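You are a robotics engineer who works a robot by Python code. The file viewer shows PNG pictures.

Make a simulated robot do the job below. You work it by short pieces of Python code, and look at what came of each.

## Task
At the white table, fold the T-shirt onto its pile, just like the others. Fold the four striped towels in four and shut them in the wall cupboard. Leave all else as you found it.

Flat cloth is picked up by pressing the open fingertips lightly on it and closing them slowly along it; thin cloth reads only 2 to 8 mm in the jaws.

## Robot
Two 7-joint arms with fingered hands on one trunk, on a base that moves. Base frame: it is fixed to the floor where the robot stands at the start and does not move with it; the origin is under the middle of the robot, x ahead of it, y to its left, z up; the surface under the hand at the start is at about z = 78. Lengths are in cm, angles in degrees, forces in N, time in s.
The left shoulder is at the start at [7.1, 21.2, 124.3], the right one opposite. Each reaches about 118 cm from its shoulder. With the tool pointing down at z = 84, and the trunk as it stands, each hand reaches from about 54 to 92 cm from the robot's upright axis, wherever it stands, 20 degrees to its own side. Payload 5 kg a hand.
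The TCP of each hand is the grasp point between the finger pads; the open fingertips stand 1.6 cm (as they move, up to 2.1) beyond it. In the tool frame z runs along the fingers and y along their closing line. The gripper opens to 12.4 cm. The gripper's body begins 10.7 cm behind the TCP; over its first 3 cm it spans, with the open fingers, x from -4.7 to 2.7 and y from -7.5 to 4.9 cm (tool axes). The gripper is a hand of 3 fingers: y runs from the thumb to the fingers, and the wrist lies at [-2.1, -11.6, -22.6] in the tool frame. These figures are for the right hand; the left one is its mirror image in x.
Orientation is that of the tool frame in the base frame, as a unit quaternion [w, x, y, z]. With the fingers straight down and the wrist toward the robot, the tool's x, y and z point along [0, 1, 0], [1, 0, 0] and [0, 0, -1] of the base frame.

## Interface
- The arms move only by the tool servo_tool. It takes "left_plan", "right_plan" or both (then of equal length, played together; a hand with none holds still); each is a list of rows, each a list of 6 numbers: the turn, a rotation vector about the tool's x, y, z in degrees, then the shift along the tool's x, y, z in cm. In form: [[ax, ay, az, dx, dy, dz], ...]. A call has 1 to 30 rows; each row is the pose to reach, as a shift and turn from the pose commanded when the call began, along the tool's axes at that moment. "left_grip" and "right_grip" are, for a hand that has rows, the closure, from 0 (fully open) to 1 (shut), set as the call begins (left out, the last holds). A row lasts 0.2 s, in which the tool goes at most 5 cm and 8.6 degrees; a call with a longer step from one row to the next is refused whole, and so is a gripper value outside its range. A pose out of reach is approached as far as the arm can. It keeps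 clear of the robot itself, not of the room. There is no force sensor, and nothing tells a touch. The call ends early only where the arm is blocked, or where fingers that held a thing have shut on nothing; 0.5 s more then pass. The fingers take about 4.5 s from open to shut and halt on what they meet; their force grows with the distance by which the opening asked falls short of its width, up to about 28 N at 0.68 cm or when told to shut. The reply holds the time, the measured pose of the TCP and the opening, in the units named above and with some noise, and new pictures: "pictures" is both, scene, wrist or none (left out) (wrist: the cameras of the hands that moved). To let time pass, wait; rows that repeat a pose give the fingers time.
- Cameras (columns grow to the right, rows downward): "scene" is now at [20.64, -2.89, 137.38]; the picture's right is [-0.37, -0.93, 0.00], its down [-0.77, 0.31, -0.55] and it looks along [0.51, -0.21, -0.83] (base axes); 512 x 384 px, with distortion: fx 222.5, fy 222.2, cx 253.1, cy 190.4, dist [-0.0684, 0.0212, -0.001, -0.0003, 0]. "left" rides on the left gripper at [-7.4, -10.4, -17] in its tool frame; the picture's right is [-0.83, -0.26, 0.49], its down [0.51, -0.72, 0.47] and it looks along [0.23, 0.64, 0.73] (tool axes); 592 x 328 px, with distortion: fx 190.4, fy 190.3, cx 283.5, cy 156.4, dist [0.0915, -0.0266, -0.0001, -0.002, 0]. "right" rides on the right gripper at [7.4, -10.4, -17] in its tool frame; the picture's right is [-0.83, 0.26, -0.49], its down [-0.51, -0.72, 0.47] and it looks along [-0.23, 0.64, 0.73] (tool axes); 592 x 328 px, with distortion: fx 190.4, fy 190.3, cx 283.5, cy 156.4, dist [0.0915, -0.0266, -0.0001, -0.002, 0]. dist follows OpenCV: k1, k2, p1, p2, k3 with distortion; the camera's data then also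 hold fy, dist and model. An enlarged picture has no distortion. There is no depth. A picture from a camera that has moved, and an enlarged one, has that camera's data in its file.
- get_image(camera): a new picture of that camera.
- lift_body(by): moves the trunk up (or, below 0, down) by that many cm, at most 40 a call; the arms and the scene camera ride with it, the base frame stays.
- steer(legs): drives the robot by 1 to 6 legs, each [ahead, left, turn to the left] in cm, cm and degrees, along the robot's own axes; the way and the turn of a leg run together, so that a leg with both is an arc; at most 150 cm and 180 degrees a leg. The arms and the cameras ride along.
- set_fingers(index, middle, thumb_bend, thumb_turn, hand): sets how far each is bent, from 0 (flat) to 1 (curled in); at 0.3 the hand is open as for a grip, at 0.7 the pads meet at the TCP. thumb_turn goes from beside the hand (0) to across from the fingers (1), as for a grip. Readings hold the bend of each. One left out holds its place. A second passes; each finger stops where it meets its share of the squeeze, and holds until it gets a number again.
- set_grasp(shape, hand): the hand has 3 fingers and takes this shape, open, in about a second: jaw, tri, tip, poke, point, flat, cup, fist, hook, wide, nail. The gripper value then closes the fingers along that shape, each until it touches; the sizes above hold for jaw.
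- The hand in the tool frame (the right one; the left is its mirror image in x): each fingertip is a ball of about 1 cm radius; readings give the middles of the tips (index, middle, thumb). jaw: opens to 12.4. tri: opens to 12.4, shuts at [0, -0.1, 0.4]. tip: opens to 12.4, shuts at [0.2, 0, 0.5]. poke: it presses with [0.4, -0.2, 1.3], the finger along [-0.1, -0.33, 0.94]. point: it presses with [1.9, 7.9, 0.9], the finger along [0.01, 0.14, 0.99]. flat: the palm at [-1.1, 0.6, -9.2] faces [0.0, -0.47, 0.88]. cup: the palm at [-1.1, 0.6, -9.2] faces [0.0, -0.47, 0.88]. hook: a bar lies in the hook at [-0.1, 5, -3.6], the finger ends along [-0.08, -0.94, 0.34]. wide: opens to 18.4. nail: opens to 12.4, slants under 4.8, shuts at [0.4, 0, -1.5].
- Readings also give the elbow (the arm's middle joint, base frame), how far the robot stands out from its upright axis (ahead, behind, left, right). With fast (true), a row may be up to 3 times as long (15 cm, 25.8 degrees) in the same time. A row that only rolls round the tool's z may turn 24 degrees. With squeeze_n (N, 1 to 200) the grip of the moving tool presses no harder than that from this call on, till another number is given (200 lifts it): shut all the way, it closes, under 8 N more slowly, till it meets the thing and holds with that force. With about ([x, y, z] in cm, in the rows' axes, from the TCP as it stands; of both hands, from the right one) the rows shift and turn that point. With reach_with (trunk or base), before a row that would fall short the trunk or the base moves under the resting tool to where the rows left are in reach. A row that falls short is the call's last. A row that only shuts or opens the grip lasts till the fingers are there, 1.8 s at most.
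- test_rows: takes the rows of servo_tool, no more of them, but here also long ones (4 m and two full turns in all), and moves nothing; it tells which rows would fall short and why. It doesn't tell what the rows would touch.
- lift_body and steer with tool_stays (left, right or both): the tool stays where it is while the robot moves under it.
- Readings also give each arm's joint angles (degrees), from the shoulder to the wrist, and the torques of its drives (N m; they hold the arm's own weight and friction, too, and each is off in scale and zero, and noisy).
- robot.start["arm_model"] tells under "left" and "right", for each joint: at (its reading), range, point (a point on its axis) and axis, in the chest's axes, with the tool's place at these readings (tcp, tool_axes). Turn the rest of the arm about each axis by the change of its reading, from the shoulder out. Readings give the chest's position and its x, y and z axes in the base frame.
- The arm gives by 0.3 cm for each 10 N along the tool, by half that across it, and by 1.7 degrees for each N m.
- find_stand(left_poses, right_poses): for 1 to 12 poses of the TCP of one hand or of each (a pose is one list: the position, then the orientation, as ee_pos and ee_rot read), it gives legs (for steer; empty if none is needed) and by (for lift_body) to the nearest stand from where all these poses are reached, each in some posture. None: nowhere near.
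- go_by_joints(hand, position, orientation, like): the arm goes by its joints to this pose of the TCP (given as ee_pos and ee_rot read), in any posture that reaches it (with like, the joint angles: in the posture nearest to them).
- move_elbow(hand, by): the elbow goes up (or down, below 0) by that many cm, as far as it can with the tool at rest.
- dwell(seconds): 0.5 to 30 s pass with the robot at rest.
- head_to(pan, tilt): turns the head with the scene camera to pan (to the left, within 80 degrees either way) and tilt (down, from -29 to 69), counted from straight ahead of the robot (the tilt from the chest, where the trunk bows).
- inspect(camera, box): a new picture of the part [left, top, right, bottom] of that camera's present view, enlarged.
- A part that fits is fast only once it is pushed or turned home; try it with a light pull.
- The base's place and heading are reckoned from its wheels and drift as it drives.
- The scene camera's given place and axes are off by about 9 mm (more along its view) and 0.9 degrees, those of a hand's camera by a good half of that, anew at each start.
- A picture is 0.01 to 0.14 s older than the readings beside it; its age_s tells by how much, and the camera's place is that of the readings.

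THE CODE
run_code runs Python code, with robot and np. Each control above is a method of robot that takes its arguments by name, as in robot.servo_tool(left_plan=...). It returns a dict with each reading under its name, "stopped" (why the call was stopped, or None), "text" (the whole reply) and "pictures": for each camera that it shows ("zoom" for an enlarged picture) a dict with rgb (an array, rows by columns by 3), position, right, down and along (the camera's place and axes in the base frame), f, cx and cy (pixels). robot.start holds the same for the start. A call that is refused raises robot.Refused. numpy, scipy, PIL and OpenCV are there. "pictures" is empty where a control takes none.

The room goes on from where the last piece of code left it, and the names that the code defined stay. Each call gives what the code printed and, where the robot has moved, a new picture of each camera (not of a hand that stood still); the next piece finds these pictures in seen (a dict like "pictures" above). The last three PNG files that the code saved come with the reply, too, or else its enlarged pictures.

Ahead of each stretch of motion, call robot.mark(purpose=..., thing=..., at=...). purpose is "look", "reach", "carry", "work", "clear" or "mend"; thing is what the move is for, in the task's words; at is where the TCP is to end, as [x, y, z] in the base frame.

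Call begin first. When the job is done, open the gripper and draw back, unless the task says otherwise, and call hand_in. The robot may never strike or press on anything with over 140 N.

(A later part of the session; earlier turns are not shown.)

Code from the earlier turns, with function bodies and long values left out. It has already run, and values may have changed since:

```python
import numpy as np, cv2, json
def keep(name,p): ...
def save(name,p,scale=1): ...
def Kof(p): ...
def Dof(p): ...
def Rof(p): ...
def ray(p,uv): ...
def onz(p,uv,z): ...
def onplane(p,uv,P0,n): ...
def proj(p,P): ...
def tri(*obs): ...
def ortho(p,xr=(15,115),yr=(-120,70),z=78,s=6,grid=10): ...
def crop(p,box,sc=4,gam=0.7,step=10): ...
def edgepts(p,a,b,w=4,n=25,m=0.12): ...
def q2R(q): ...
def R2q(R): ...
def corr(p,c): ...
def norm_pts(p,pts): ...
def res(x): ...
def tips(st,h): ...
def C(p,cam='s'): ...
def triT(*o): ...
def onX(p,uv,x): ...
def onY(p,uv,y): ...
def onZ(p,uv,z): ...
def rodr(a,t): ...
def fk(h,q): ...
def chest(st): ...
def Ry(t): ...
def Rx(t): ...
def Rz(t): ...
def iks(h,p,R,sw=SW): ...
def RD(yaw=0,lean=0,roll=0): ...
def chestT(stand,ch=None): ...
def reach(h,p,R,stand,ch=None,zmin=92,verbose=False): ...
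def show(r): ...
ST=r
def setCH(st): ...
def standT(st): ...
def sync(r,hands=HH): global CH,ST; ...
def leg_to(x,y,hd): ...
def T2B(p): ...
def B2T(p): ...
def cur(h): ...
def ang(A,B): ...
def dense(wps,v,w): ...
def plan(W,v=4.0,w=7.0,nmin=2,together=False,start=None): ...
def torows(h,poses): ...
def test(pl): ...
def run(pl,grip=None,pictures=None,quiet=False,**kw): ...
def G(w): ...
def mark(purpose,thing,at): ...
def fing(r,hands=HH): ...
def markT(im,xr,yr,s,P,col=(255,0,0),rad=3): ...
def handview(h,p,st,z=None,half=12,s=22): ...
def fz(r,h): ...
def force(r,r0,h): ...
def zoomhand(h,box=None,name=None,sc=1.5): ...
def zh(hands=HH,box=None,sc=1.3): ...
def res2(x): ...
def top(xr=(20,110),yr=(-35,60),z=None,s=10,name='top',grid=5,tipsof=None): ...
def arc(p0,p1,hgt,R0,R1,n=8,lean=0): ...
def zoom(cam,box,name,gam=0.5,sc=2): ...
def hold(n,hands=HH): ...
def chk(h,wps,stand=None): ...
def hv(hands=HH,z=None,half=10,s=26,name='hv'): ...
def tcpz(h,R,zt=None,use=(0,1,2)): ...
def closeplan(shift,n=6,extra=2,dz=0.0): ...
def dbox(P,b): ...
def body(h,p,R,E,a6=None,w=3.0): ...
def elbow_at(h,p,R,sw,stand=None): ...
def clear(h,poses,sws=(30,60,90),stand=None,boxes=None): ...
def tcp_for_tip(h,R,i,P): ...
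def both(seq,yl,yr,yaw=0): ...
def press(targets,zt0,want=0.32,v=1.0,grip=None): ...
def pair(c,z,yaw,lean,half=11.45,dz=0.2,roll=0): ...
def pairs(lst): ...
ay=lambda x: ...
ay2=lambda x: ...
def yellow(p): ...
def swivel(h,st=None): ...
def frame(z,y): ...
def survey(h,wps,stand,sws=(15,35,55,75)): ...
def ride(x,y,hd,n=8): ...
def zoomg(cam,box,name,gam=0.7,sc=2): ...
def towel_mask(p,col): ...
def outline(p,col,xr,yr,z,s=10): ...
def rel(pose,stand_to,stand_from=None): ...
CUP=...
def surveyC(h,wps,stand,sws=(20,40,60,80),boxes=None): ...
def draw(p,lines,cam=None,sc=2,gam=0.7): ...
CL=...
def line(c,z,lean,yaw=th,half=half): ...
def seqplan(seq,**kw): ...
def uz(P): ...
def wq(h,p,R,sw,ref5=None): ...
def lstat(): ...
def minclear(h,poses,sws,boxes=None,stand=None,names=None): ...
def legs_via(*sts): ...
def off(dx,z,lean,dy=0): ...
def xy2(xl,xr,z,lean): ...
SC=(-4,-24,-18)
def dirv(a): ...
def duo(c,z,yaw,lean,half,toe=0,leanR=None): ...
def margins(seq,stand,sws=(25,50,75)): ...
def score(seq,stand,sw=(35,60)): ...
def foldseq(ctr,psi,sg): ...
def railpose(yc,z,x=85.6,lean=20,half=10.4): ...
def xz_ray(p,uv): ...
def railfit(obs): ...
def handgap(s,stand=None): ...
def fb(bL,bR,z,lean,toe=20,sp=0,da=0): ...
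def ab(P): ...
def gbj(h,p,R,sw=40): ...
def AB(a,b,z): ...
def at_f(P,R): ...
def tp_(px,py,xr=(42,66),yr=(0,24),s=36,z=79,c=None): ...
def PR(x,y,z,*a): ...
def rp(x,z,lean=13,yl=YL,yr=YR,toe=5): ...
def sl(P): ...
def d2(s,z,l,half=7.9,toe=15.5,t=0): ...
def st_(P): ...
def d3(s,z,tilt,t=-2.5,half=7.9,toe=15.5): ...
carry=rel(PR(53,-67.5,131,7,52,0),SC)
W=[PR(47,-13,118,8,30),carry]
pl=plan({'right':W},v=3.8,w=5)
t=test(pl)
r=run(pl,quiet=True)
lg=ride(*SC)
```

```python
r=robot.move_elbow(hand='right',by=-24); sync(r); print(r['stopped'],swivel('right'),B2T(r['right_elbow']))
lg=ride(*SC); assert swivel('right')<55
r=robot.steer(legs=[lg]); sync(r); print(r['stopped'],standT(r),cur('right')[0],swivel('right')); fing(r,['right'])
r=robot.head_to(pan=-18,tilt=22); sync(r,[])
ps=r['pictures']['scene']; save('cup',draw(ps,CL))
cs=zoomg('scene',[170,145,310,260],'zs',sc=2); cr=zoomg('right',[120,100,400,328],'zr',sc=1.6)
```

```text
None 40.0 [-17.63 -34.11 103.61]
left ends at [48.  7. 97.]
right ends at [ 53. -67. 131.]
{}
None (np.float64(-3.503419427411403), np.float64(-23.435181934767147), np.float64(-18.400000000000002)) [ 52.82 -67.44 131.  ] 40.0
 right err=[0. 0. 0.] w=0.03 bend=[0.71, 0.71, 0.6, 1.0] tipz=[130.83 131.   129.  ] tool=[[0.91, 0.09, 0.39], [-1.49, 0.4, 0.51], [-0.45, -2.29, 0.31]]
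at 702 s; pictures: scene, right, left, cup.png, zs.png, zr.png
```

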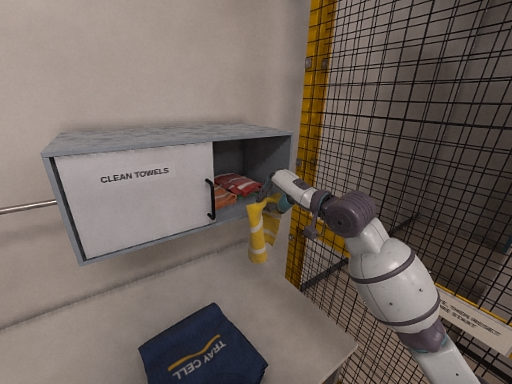

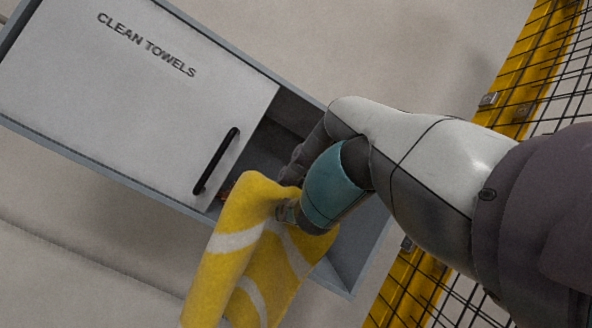

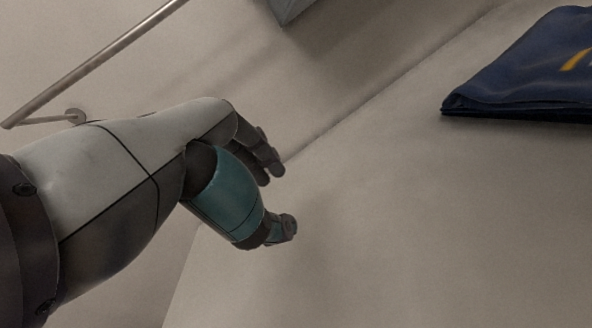

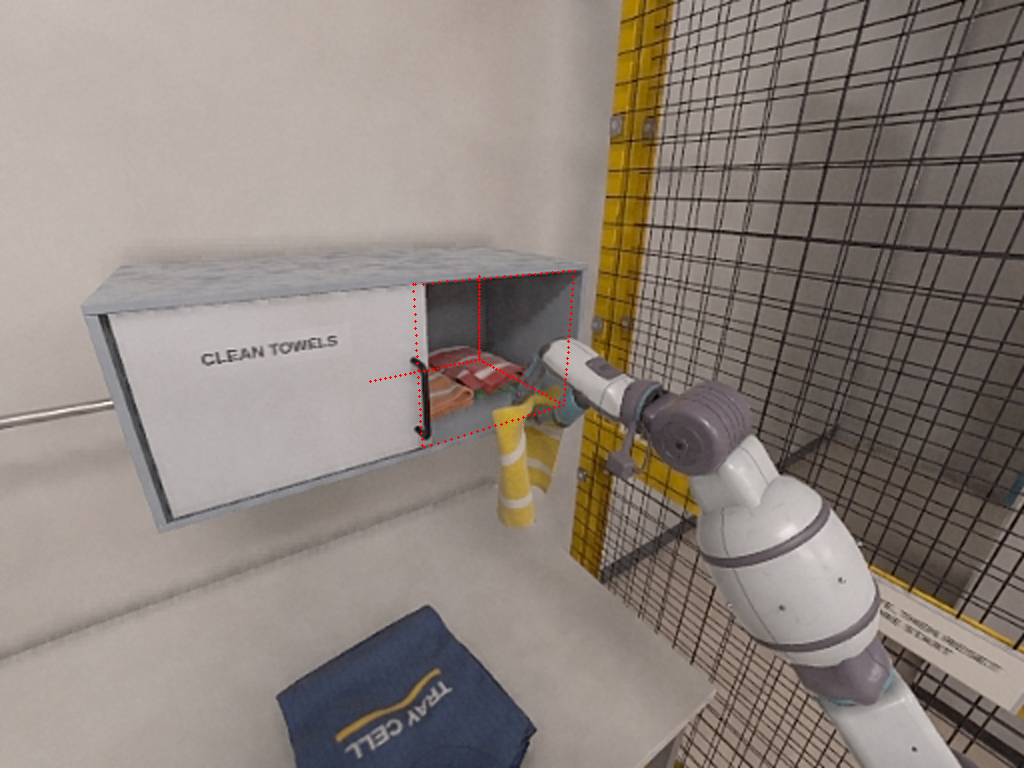

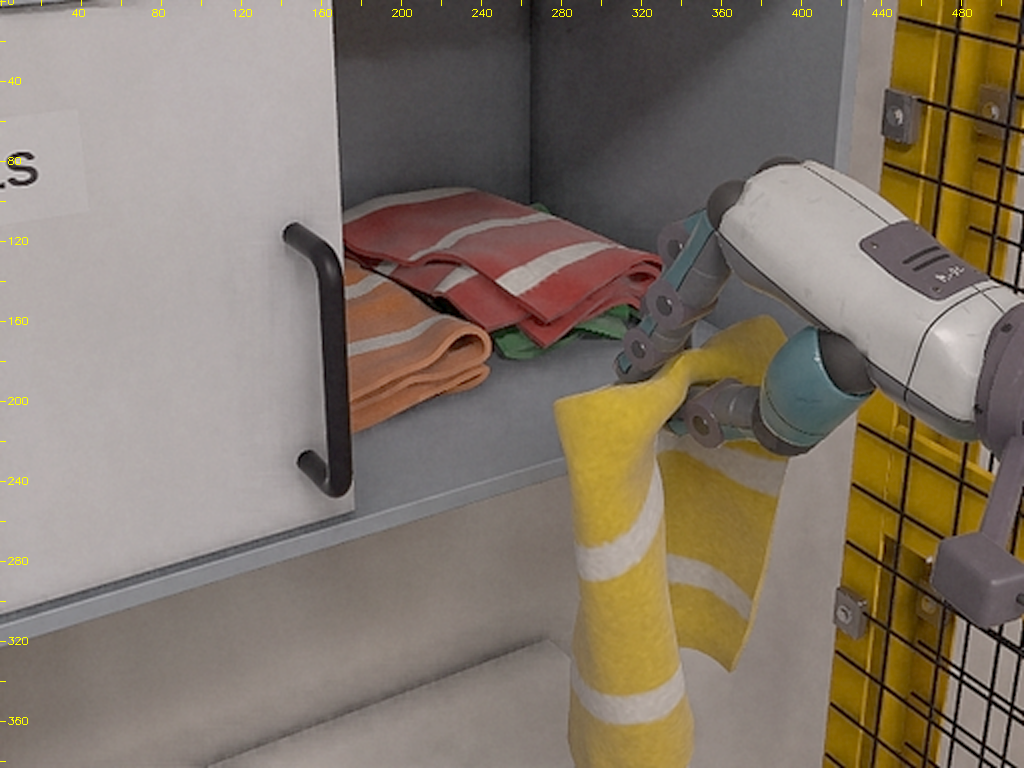

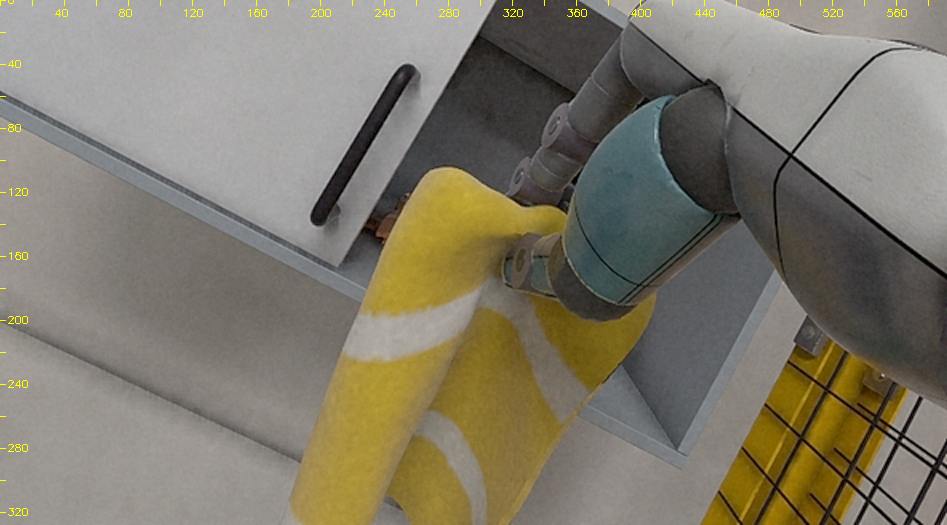

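```python
print(CL)
print('door corner',triT((cs,(177,255)),(cr,(211,166))))
print('handle top mount',triT((cs,(146,116)),(cr,(254,45))),'low',triT((cs,(153,229)),(cr,(204,131))))
c2=zoomg('scene',[200,120,300,195],'zs',sc=2); c3=zoomg('right',[180,60,420,310],'zr',sc=1.8)
```

```text
[((67.7, -89.3, 118.4), (67.7, -57.8, 118.4)), ((67.7, -89.3, 118.4), (67.7, -89.3, 145.7)), ((67.7, -89.3, 145.7), (67.7, -57.8, 145.7)), ((67.7, -89.3, 118.4), (100.8, -89.3, 118.4)), ((100.8, -89.3, 118.4), (100.8, -60, 118.4)), ((100.8, -89.3, 118.4), (100.8, -89.3, 140)), ((68.5, -57.8, 118.4), (68.5, -57.8, 145.7))]
door corner (array([ 68.2, -59.6, 118.4]), [0.28, 0.28])
handle top mount (array([ 67.5, -56.8, 134.2]), [0.03, 0.03]) low (array([ 67.8, -56.9, 122.2]), [0.02, 0.02])
at 702 s; pictures: zs.png, zr.png
```

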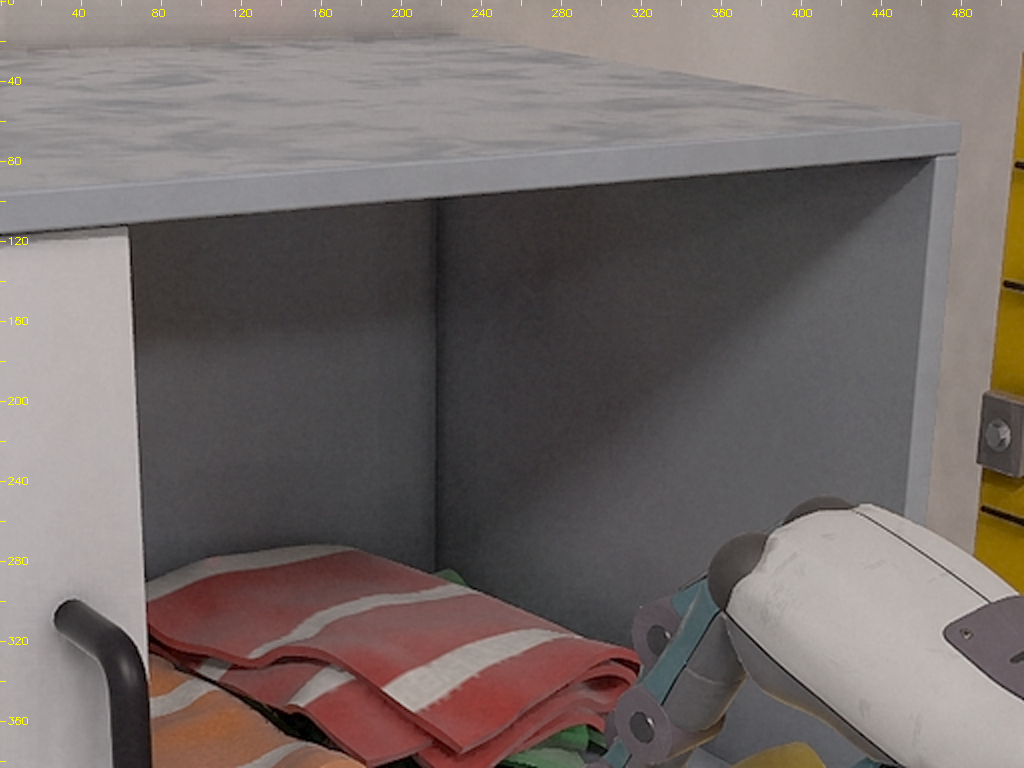

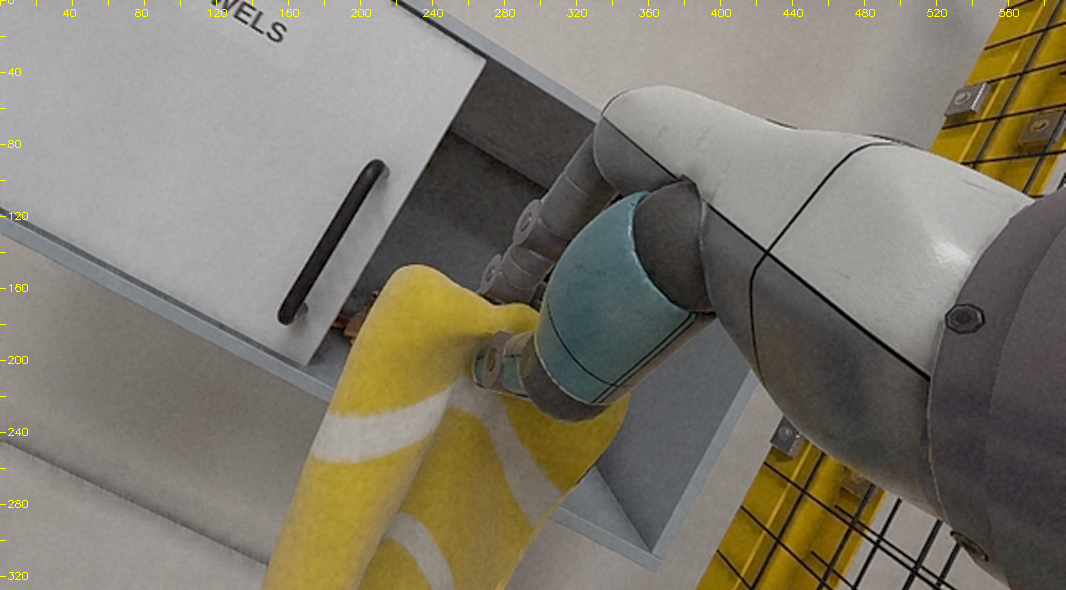

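```python
print('door top',triT((c2,(64,114)),(c3,(269,34))))
print('front right top',onX(c2,(467,79),67.5),' bottom',onZ(c3,(363,308),118.4),'floor line',onZ(c3,(331,260),118.4))
print('back corner',onX(c2,(218,200),100.8))
print('orange bulb',onZ(cs,(243,172),121.5),onZ(cs,(243,190),118.6),onZ(cs,(176,214),118.6),'red corner',onZ(c2,(75,310),123),onZ(c2,(75,310),124))
print('yellow top left',triT((cs,(279,200)),(cr,(268,110))), 'tail',[onX(ps if False else C(ps),(258,262),x).round(1) for x in (48,52)])
```

```text
door top (array([ 67.9, -59.5, 145.6]), [0.12, 0.12])
front right top [ 67.5  -91.56 145.55]  bottom [ 67.21 -91.87 118.4 ] floor line [ 80.59 -91.77 118.4 ]
back corner [100.8  -91.31 129.25]
orange bulb [ 76.32 -72.5  121.5 ] [ 77.24 -73.04 118.6 ] [ 75.82 -63.23 118.6 ] red corner [ 94.37 -72.04 123.  ] [ 91.82 -70.84 124.  ]
yellow top left (array([ 53.2, -62.2, 130. ]), [0.09, 0.09]) tail [array([ 48. , -63. , 113.4]), array([ 52. , -66.1, 109.1])]
at 702 s; pictures: none, as the robot has not moved
```

```python
off=np.array([-0.4,-2.1,0]); CUP0=CUP
CUP={k:(tuple(np.array(a)+off),tuple(np.array(b)+off)) for k,(a,b) in CUP0.items()}
pathL=[PR(58,-69.3,133.3,7,62,2),PR(66,-69.2,134.2,6,68,4),PR(76,-69,134.2,6,68,6),PR(84.5,-68.7,133.3,6,63,7),PR(91,-68.4,130.5,6,52,7),PR(94.5,-68,127,6,38,7)]
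surveyC('right',pathL,standT(ST),sws=(20,35,50,70))
mark('carry','yellow towel',pathL[-1][0])
pl=plan({'right':pathL[:3]},v=2.6,w=4)
t=test(pl); assert 'every row' in t['text']
r=run(pl,quiet=True); fing(r,['right']); print(swivel('right'),B2T(r['right_elbow']),r['right_joint angles'])
cs=zoomg('scene',[170,125,320,260],'zs',sc=1.8)
```

```text
r [ 58. -69. 133.]  | 20: m25 q6=-50 E[  7. -68.  99.] cei10.8 han13.1 | 35: m25 q6=-39 E[  2. -75. 102.] cei10.8 han13.1 | 50: m25 q6=-29 E[ -2. -82. 108.] cei10.8 han13.1 | 70: m25 q6=-18 E[ -6. -88. 119.] fen7.2 cei10.8
   r [ 66. -69. 134.]  | 20: m36 q6=-38 E[ 11. -68. 101.] cei4.3 doo9.6 | 35: m36 q6=-27 E[  7. -75. 104.] cei4.3 doo9.6 | 50: m36 q6=-18 E[  3. -82. 110.] cei4.3 doo9.6 | 70: m36 q6=-12 E[  1. -88. 120.] cei4.3 fen7.8
   r [ 76. -69. 134.]  | 20: m41 q6=-32 E[ 17. -68. 105.] cei2.1 doo8.5 | 35: m51 q6=-22 E[ 14. -75. 108.] cei2.1 doo8.5 | 50: m52 q6=-12 E[ 12. -80. 113.] cei2.1 doo8.5 | 70: m52 q6=-7 E[ 10. -86. 122.] cei2.1 doo8.5
   r [ 84. -69. 133.]  | 20: m38 q6=-32 E[ 23. -68. 111.] cei2.0 doo5.0 | 35: m47 q6=-23 E[ 21. -73. 113.] cei2.0 doo5.0 | 50: m55 q6=-14 E[ 19. -78. 118.] cei2.0 doo5.0 | 70: m63 q6=-2 E[ 17. -83. 125.] cei2.0 doo5.0
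   r [ 91. -68. 130.]  | 20: m36 q6=-37 E[ 28. -67. 117.] cei3.0 doo3.6 | 35: m42 q6=-30 E[ 26. -71. 119.] cei3.0 doo3.6 | 50: m49 q6=-22 E[ 25. -75. 122.] cei3.0 doo3.6 | 70: m54 q6=-11 E[ 23. -78. 129.] cei3.0 doo3.6
   r [ 94. -68. 127.]  | 20: m32 q6=-44 E[ 32. -65. 123.] cei1.4 bac3.7 | 35: m38 q6=-39 E[ 30. -68. 125.] cei1.6 bac3.7 | 50: m42 q6=-33 E[ 29. -71. 127.] cei1.6 bac3.7 | 70: m45 q6=-25 E[ 28. -74. 132.] cei1.6 bac3.7
11 rows; every row is in reach
right fingertips at the last pose, as now bent (base frame): [[53.5, -87.2, 134.2], [53.4, -89.5, 134.2], [52.4, -88.3, 131.9]]
 right err=[-0.01 -0.18  0.  ] w=0.06 bend=[0.71, 0.71, 0.6, 1.0] tipz=[134.18 134.18 132.02] tool=[[0.91, 0.09, 0.39], [-1.4, 0.29, 0.61], [-0.35, -2.25, 0.2]]
37.0 [ 13.75 -75.42 108.99] [52.3, 29.2, -18.4, 92.0, 66.3, -20.9, -17.9]
at 705 s; pictures: scene, right, zs.png
```

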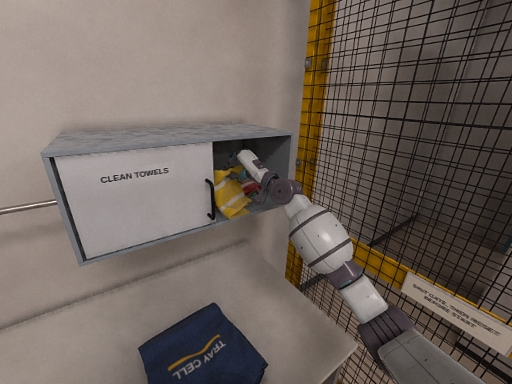

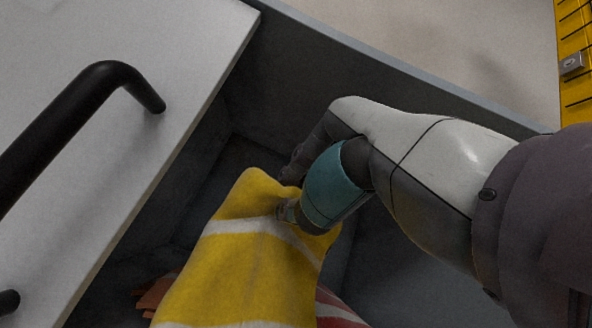

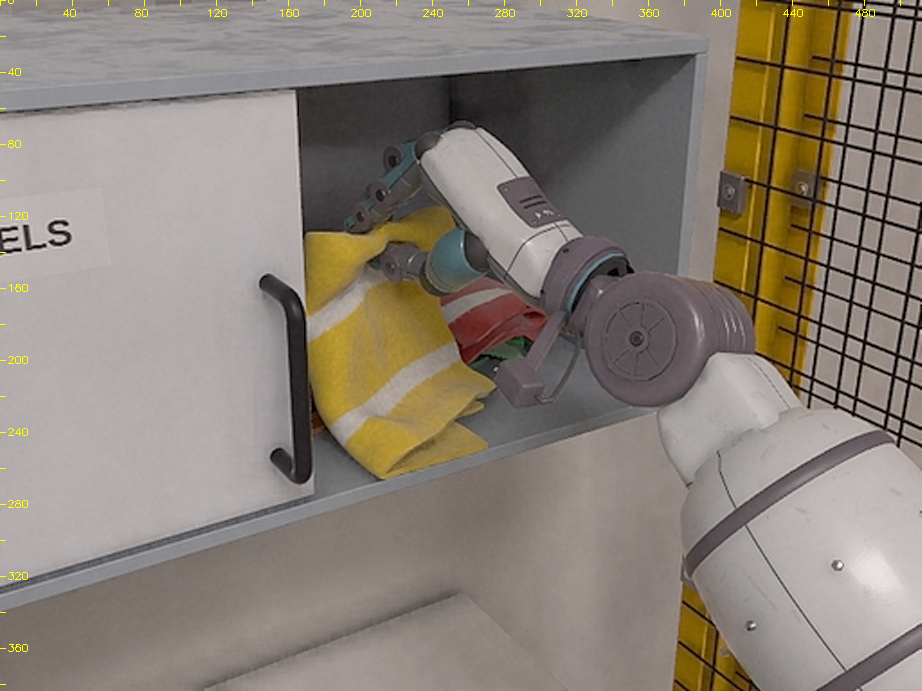

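```python
W=[PR(84.5,-68.7,133.3,6,63,7),PR(91,-68.3,130.5,6,52,7),PR(94.8,-67.8,126.4,6,40,7)]
surveyC('right',W[-1:],standT(ST),sws=(35,50))
pl=plan({'right':W},v=2.2,w=4)
t=test(pl); assert 'every row' in t['text']
r=run(pl,quiet=True); fing(r,['right']); print(swivel('right'),B2T(r['right_elbow']))
cs=zoomg('scene',[180,135,300,235],'zs',sc=1.8); cr=zoomg('right',[120,110,400,328],'zr',sc=1.6,gam=0.6)
```

```text
r [ 95. -68. 126.]  | 35: m38 q6=-37 E[ 30. -68. 124.] cei2.9 bac3.6 | 50: m42 q6=-31 E[ 29. -71. 127.] cei2.9 bac3.6
12 rows; every row is in reach
right fingertips at the last pose, as now bent (base frame): [[71.7, -91.5, 126.2], [71.8, -93.8, 126.0], [69.7, -92.3, 124.7]]
 right err=[ 0.01 -0.17  0.  ] w=0.0 bend=[0.71, 0.71, 0.6, 1.0] tipz=[126.19 126.06 124.56] tool=[[0.76, -0.01, 0.36], [-1.45, 0.27, 0.49], [-0.44, -2.44, 0.3]]
36.0 [ 30.04 -68.47 124.4 ]
at 708 s; pictures: scene, right, zs.png, zr.png
```

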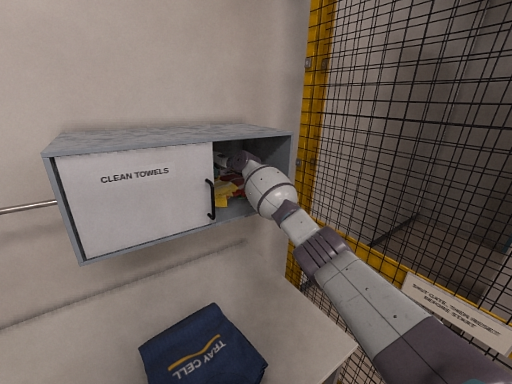

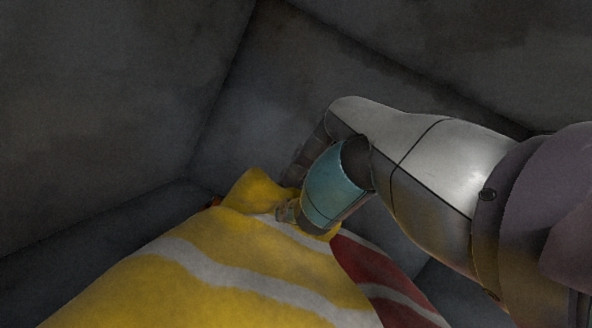

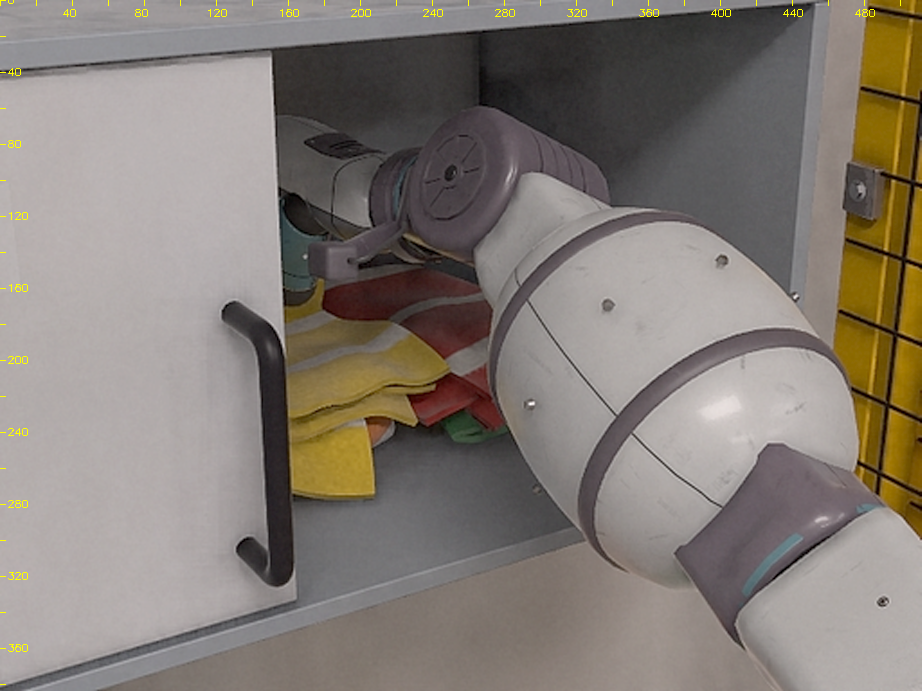

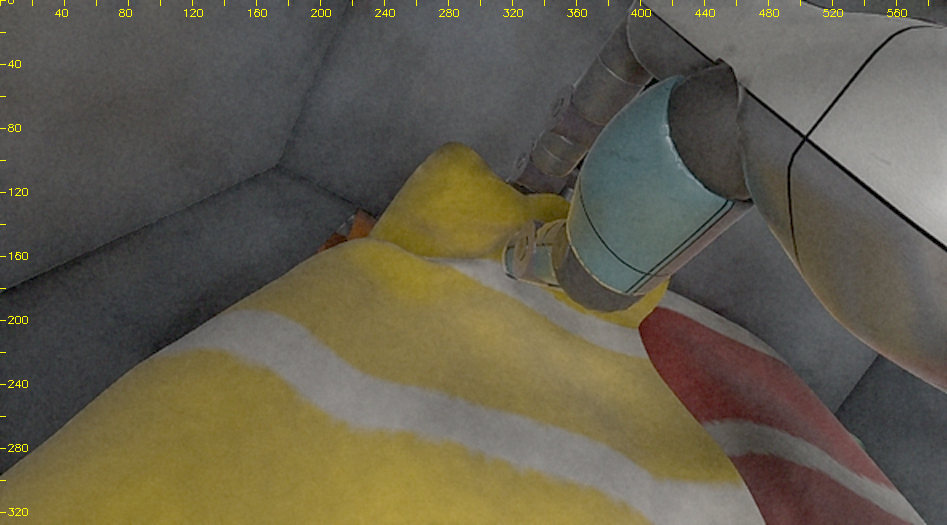

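```python
print(onZ(cs,(208,275),118.5),onZ(cs,(165,277),118.5),onZ(cs,(213,245),118.6),onZ(cs,(249,208),123),onZ(cs,(231,235),121.5))
c2=zoomg('scene',[208,175,258,215],'zs',sc=2.2,gam=0.6)
```

```text
[ 75.7  -68.23 118.5 ] [ 77.64 -64.33 118.5 ] [ 81.74 -72.22 118.6 ] [ 79.65 -75.6  123.  ] [ 77.34 -71.96 121.5 ]
at 708 s; pictures: zs.png
```

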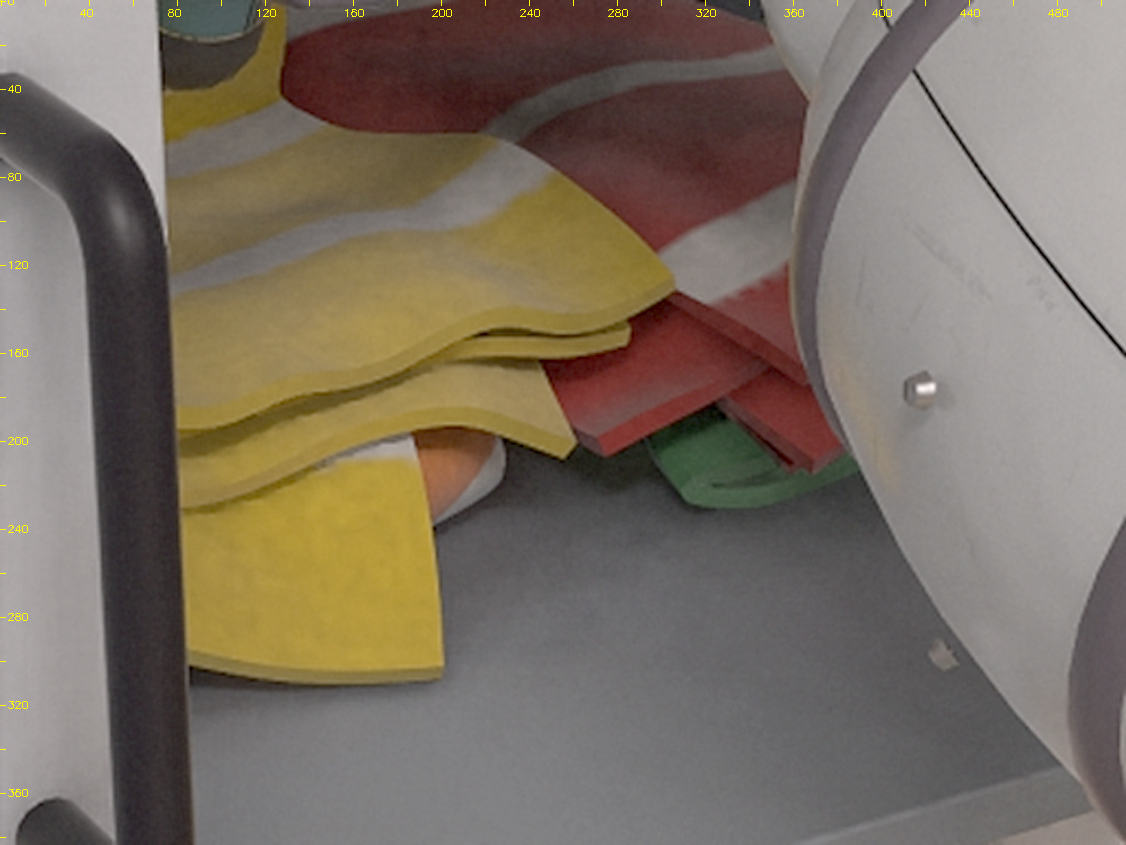

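```python
am=robot.start['arm_model']['right']; print([j['range'] for j in am['joints']] if 'joints' in am else am)
print(ST['right_joint angles'])
s_=standT(ST)
def hi_path(yw=8,rl=0,Y=-68.6): return [PR(94.8,-67.8,126.4,6,40,7),PR(92,-68.2,131,yw,58,5),PR(89,Y,135.3,yw,78,3),PR(85,Y,137.8,yw,95,rl),PR(79,Y,139.3,yw,108,rl),PR(70,Y,139.5,yw,110,rl),PR(60,Y,139.5,yw,110,rl)]
for p,R in hi_path():
    e=elbow_at('right',p,R,[10,25,40],s_); print(p,[np.round(q).astype(int).tolist() for q in e[2]],np.round(e[1]))
surveyC('right',hi_path(),s_,sws=(10,25,40))
```

```text
{'at': [47.67, 63.95, -21.87, 108.98, 49.78, -65.25, 29.02], 'range': [[-66.0, 170.0], [-23.0, 147.0], [-147.0, 147.0], [2.0, 144.0], [-164.0, 164.0], [-115.0, 115.0], [-172.0, 172.0]], 'point': [[2.0, -12.8, 0.0], [2.0, -21.17, 0.0], [6.66, -34.07, -4.24], [20.66, -63.57, -12.49], [32.95, -60.11, -5.44], [54.55, -46.7, 10.52], [59.51, -46.68, 8.14]], 'axis': [[0.0, -1.0, 0.0], [-0.6734, 0.0, -0.7392], [0.3246, -0.8984, -0.2957], [-0.3655, -0.4075, 0.8369], [0.7194, 0.4468, 0.5318], [0.215, -0.8713, 0.4412], [0.901, 0.0027, -0.4338]], 'slides': [False, False, False, False, False, False, False], 'tcp': [75.17, -44.52, -4.22], 'tool_axes': [[-0.0052, 1.0, -0.0046], [0.8887, 0.0067, 0.4585], [0.4585, -0.0017, -0.8887]]}
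[79.0, 15.1, -32.6, 46.8, 68.6, -36.0, -24.2]
[ 94.8 -67.8 126.4] [[75, 6, -8, 47, 51, -45, -32], [77, 11, -22, 47, 60, -40, -27], [80, 16, -36, 47, 71, -35, -23]] [29. 34. 39.]
[ 92.  -68.2 131. ] [[67, 7, -6, 60, 66, -36, -45], [69, 14, -19, 60, 74, -29, -40], [72, 21, -33, 60, 84, -21, -36]] [30. 37. 44.]
[ 89.  -68.6 135.3] [[61, 8, -5, 66, 100, -25, -77], [63, 15, -18, 66, 120, -17, -85], [66, 22, -32, 66, 157, -11, -111]] [31. 38.  7.]
[ 85.  -68.6 137.8] [[57, 7, -5, 69, 145, -25, -121], [58, 15, -18, 69, 175, -22, -142], [62, 23, -32, 69, -152, -24, -163]] [ 19. -11.   9.]
[ 79.  -68.6 139.3] [[52, 8, -4, 73, 164, -34, -139], [54, 16, -17, 73, -170, -34, -155], [57, 24, -31, 73, -146, -37, -170]] [-0. -6.  2.]
[ 70.  -68.6 139.5] [[43, 9, 0, 89, 160, -30, -132], [44, 19, -12, 89, -170, -29, -154], [47, 28, -24, 89, -143, -34, -174]] [ 4. -6. -2.]
[ 60.  -68.6 139.5] [[33, 9, 5, 104, 150, -26, -119], [33, 20, -4, 104, -176, -24, -147], [35, 32, -15, 104, -143, -28, -174]] [ 14. -12.  -2.]
   r [ 95. -68. 126.]  | 10: m29 q6=-45 E[ 32. -63. 122.] cei2.6 bac3.6 | 25: m34 q6=-40 E[ 31. -66. 123.] cei2.8 bac3.6 | 40: m39 q6=-35 E[ 30. -69. 125.] cei2.9 bac3.6
   r [ 92. -68. 131.]  | 10: m30 q6=-36 E[ 29. -63. 115.] cei3.4 doo3.5 | 25: m37 q6=-29 E[ 27. -68. 117.] cei3.4 doo3.5 | 40: m44 q6=-21 E[ 26. -72. 120.] cei3.4 doo3.5
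   r [ 89. -69. 135.]  | 10: m31 q6=-25 E[ 27. -63. 111.] cei2.0 flo2.7 | 25: m38 q6=-17 E[ 25. -68. 113.] cei2.0 flo2.7 | 40: m7 q6=-11 E[ 23. -72. 116.] cei2.0 flo3.0
   r [ 85. -69. 138.]  | 10: m19 q6=-25 E[ 25. -62. 108.] flo-0.4 cei1.1 | 25: m-11 q6=-22 E[ 23. -67. 110.] flo0.1 cei1.1 | 40: m9 q6=-24 E[ 21. -72. 113.] flo0.8 cei1.1
   r [ 79. -69. 139.]  | 10: m-0 q6=-34 E[ 22. -61. 105.] flo-0.3 cei1.2 | 25: m-6 q6=-34 E[ 20. -67. 107.] flo0.3 cei1.2 | 40: m2 q6=-37 E[ 19. -72. 110.] flo0.9 cei1.2
   r [ 70. -69. 140.]  | 10: m4 q6=-30 E[ 16. -60. 100.] cei3.1 han6.0 | 25: m-6 q6=-29 E[ 14. -67. 102.] cei3.1 han6.0 | 40: m-2 q6=-34 E[ 12. -74. 106.] cei3.1 han6.0
   r [ 60. -69. 140.]  | 10: m14 q6=-26 E[ 10. -59.  96.] han11.0 cei12.1 | 25: m-12 q6=-24 E[  6. -67.  98.] han11.0 cei12.1 | 40: m-2 q6=-28 E[  3. -74. 102.] han11.0 cei12.1
at 708 s; pictures: none, as the robot has not moved
```

```python
W=[PR(91,-68.2,130.8,7,53,6),PR(84.5,-68.2,134.2,8,68,5),PR(76,-68,135.2,9,73,4)]
surveyC('right',W,standT(ST),sws=(20,35,50))
mark('mend','orange towel',W[-1][0])
pl=plan({'right':W},v=2.0,w=4)
t=test(pl); assert 'every row' in t['text']
r=run(pl,quiet=True); fing(r,['right']); print(swivel('right'),B2T(r['right_elbow']),r['right_joint angles'])
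cs=zoomg('scene',[190,140,300,230],'zs',sc=2); cr=zoomg('right',[80,140,400,328],'zr',sc=1.6,gam=0.6)
```

```text
r [ 91. -68. 131.]  | 20: m36 q6=-36 E[ 28. -67. 117.] cei2.9 doo3.4 | 35: m42 q6=-29 E[ 26. -71. 119.] cei2.9 doo3.4 | 50: m48 q6=-21 E[ 25. -75. 122.] cei2.9 doo3.4
   r [ 84. -68. 134.]  | 20: m38 q6=-28 E[ 23. -67. 110.] cei2.0 doo4.6 | 35: m47 q6=-18 E[ 20. -73. 113.] cei2.0 doo4.6 | 50: m54 q6=-9 E[ 19. -78. 117.] cei2.0 doo4.6
   r [ 76. -68. 135.]  | 20: m40 q6=-28 E[ 17. -68. 105.] cei1.7 doo7.5 | 35: m51 q6=-17 E[ 14. -74. 108.] cei1.7 doo7.5 | 50: m52 q6=-6 E[ 12. -80. 113.] cei1.7 doo7.5
13 rows; every row is in reach
right fingertips at the last pose, as now bent (base frame): [[53.7, -86.4, 135.1], [53.7, -88.6, 135.2], [52.8, -87.5, 132.8]]
 right err=[ 0.04 -0.18 -0.09] w=0.06 bend=[0.71, 0.71, 0.6, 1.0] tipz=[135.09 135.19 132.82] tool=[[0.89, 0.11, 0.47], [-1.45, 0.27, 0.49], [-0.34, -2.3, 0.31]]
36.0 [ 13.83 -74.9  108.5 ] [51.8, 28.4, -18.6, 91.7, 76.3, -16.8, -29.3]
at 711 s; pictures: scene, right, zs.png, zr.png
```

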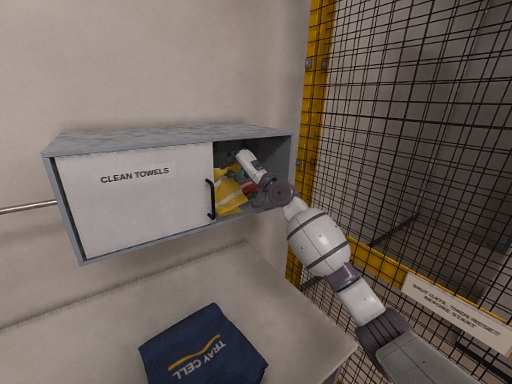

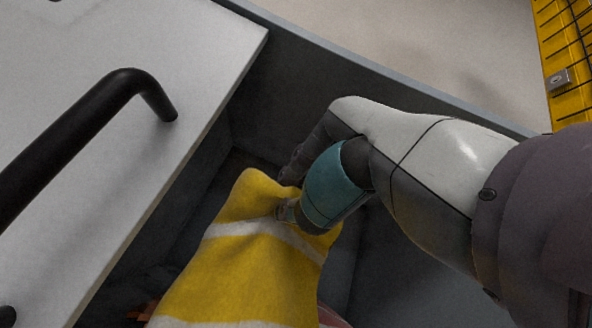

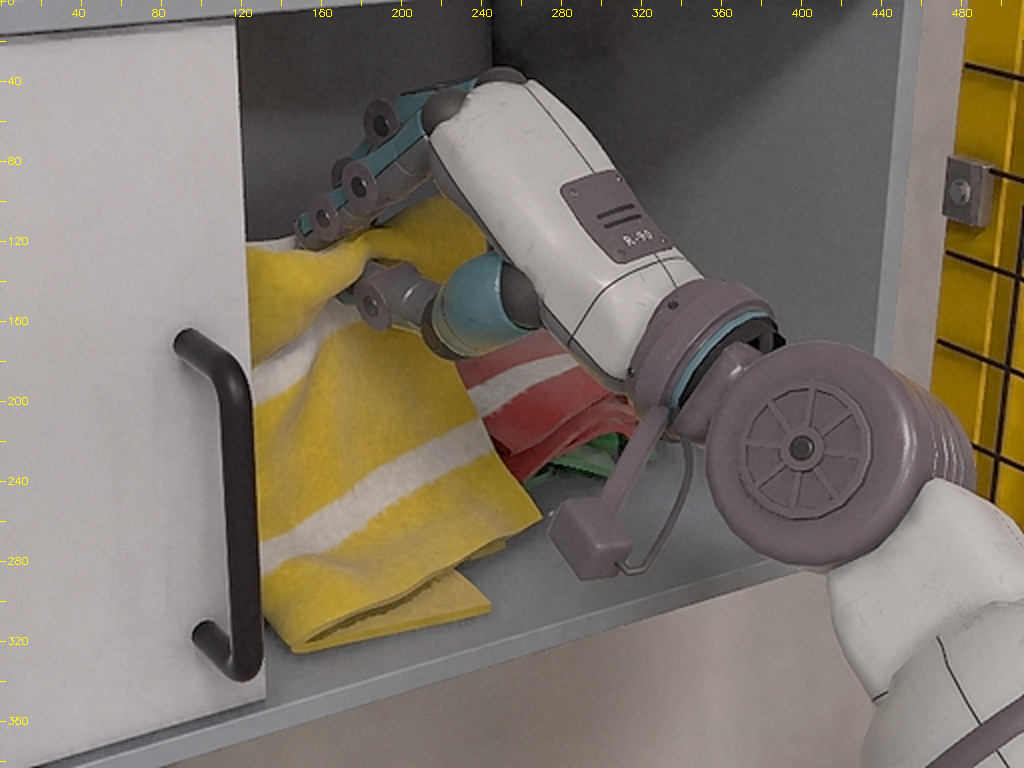

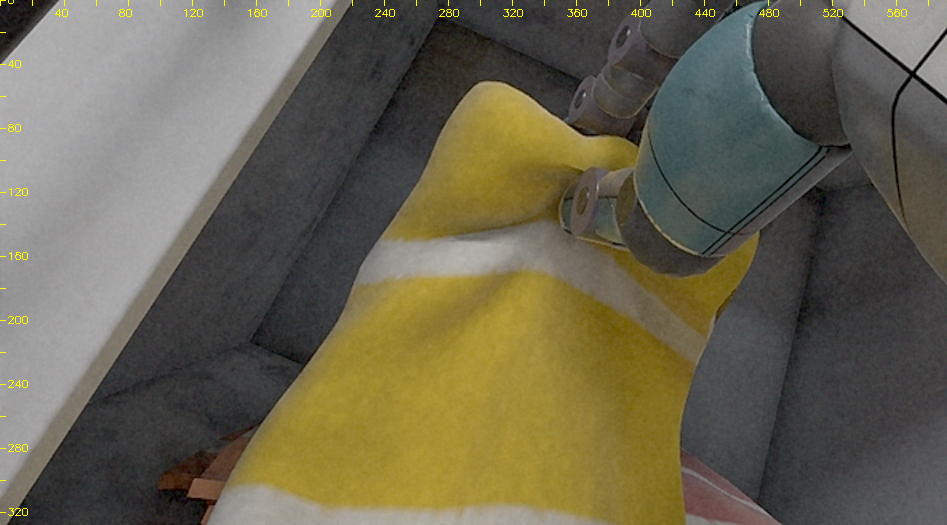

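```python
W=[PR(66,-69,134.8,8,69,3),PR(56,-70,133,7,60,1)]
surveyC('right',W,standT(ST),sws=(20,35,50))
pl=plan({'right':W},v=2.6,w=4)
t=test(pl); assert 'every row' in t['text']
r=run(pl,quiet=True); fing(r,['right']); print(swivel('right'),B2T(r['right_elbow']),r['right_joint angles'])
cs=zoomg('scene',[200,160,270,215],'zs',sc=2); cr=zoomg('right',[160,120,400,328],'zr',sc=1.6,gam=0.6)
```

```text
r [ 66. -69. 135.]  | 20: m36 q6=-38 E[ 11. -68. 101.] cei4.0 doo9.5 | 35: m36 q6=-27 E[  7. -75. 104.] cei4.0 doo9.5 | 50: m36 q6=-17 E[  4. -82. 110.] cei4.0 doo9.5
   r [ 56. -70. 133.]  | 20: m22 q6=-54 E[  6. -68.  98.] cei12.5 han14.5 | 35: m22 q6=-43 E[  1. -75. 102.] cei12.5 han14.5 | 50: m22 q6=-32 E[ -4. -82. 108.] cei12.5 fen13.8
9 rows; every row is in reach
right fingertips at the last pose, as now bent (base frame): [[34.1, -82.5, 132.9], [33.8, -84.8, 132.9], [32.6, -83.4, 130.8]]
 right err=[ 0.02 -0.12  0.02] w=0.03 bend=[0.71, 0.71, 0.6, 1.0] tipz=[132.85 132.99 130.88] tool=[[0.8, -0.02, 0.32], [-1.45, 0.27, 0.49], [-0.38, -2.29, 0.29]]
38.0 [ -0.34 -76.83 103.1 ] [32.2, 35.8, 1.3, 121.5, 52.7, -40.4, -0.1]
at 715 s; pictures: scene, right, zs.png, zr.png
```

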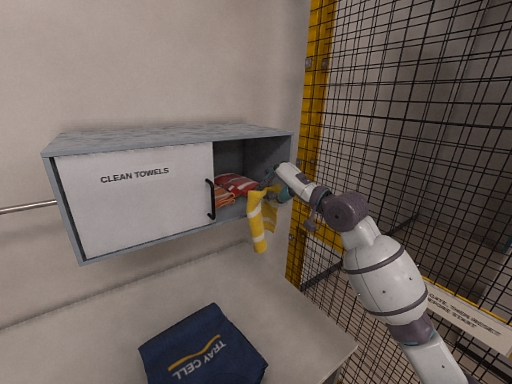

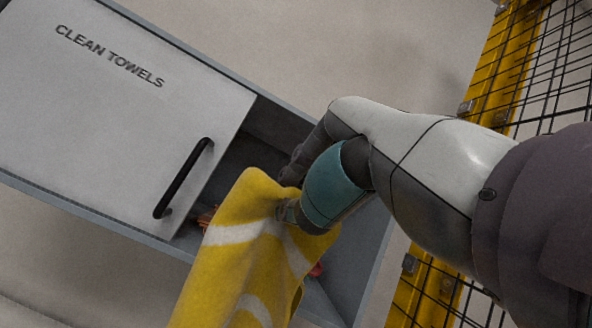

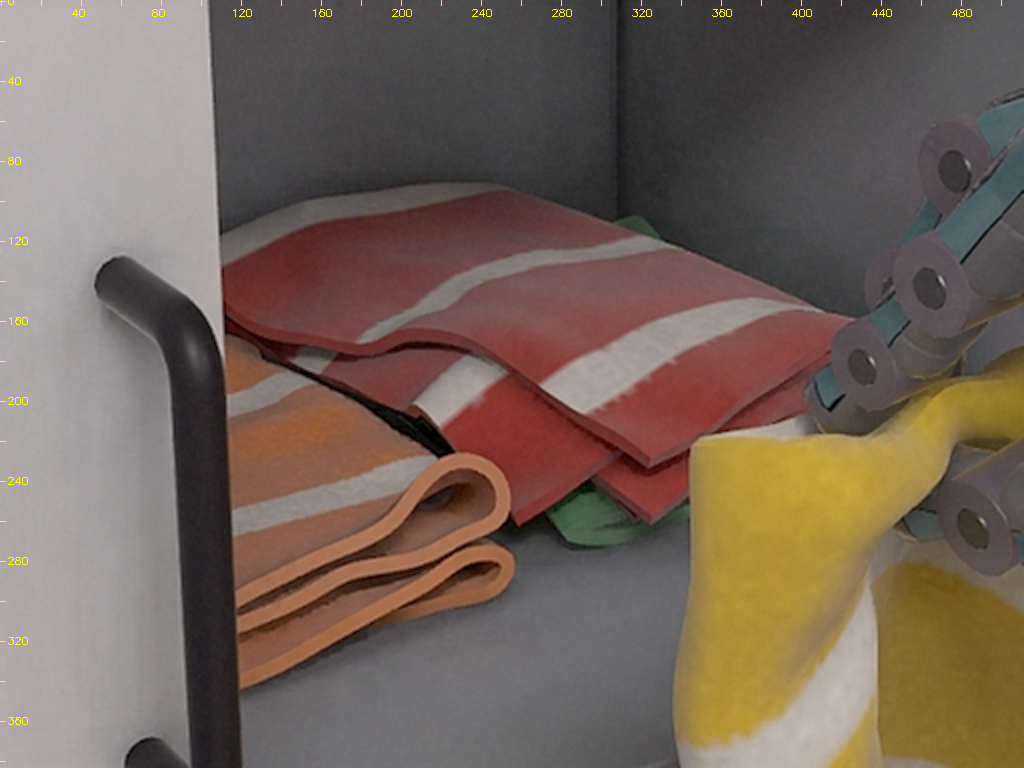

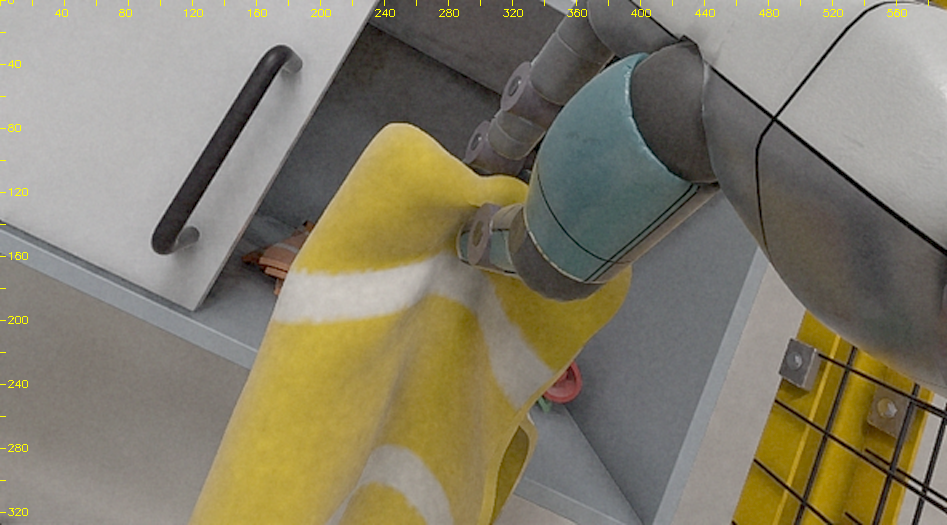

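```python
W=[PR(65,-68.3,134.2,7,62,3),PR(72.5,-67.9,133.6,8,60,5),PR(78,-67.7,131,8,52,6),PR(82,-67.6,128.3,8,45,7),PR(85,-67.5,127,8,41,7)]
surveyC('right',W+[PR(94,-67.4,126.8,8,41,7)],standT(ST),sws=(20,35,50))
mark('carry','yellow towel',[94,-67.4,126.8])
pl=plan({'right':W},v=2.2,w=4)
t=test(pl); assert 'every row' in t['text']
r=run(pl,quiet=True); fing(r,['right']); print(swivel('right'),B2T(r['right_elbow']),r['right_joint angles'])
cs=zoomg('scene',[200,160,280,225],'zs',sc=2); cr=zoomg('right',[80,140,400,328],'zr',sc=1.6,gam=0.6)
```

```text
r [ 65. -68. 134.]  | 20: m33 q6=-46 E[ 12. -68. 101.] cei4.3 doo8.8 | 35: m33 q6=-36 E[  7. -76. 105.] cei4.3 doo8.8 | 50: m33 q6=-26 E[  4. -82. 111.] cei4.3 doo8.8
   r [ 72. -68. 134.]  | 20: m42 q6=-44 E[ 16. -69. 105.] cei2.4 doo7.2 | 35: m45 q6=-34 E[ 13. -76. 108.] cei2.4 doo7.2 | 50: m45 q6=-24 E[ 10. -81. 114.] cei2.4 doo7.2
   r [ 78. -68. 131.]  | 20: m40 q6=-48 E[ 20. -69. 108.] cei2.5 han7.1 | 35: m50 q6=-39 E[ 17. -75. 111.] cei2.5 han7.1 | 50: m55 q6=-29 E[ 15. -80. 116.] cei2.5 han7.1
   r [ 82. -68. 128.]  | 20: m39 q6=-51 E[ 23. -68. 111.] cei4.3 han5.1 | 35: m48 q6=-43 E[ 21. -74. 114.] cei4.3 han5.1 | 50: m56 q6=-34 E[ 18. -79. 119.] cei4.3 han5.1
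   r [ 85. -68. 127.]  | 20: m38 q6=-52 E[ 25. -68. 114.] doo3.8 cei4.3 | 35: m46 q6=-44 E[ 23. -73. 116.] doo3.8 cei4.5 | 50: m53 q6=-36 E[ 21. -77. 120.] doo3.8 han4.7
   r [ 94. -67. 127.]  | 20: m33 q6=-43 E[ 31. -65. 122.] cei2.7 doo3.9 | 35: m38 q6=-37 E[ 30. -69. 123.] cei2.8 doo3.9 | 50: m43 q6=-31 E[ 29. -72. 126.] cei2.8 doo3.9
16 rows; every row is in reach
right fingertips at the last pose, as now bent (base frame): [[62.3, -88.4, 126.7], [62.4, -90.6, 126.6], [60.5, -89.4, 125.2]]
 right err=[ 0.01 -0.13  0.02] w=0.0 bend=[0.71, 0.72, 0.61, 1.0] tipz=[126.69 126.63 125.24] tool=[[0.76, -0.1, 0.44], [-1.39, 0.12, 0.45], [-0.41, -2.34, 0.28]]
33.0 [ 23.44 -72.2  115.89] [66.6, 21.5, -23.6, 72.4, 58.9, -45.4, -13.6]
at 719 s; pictures: scene, right, zs.png, zr.png
```

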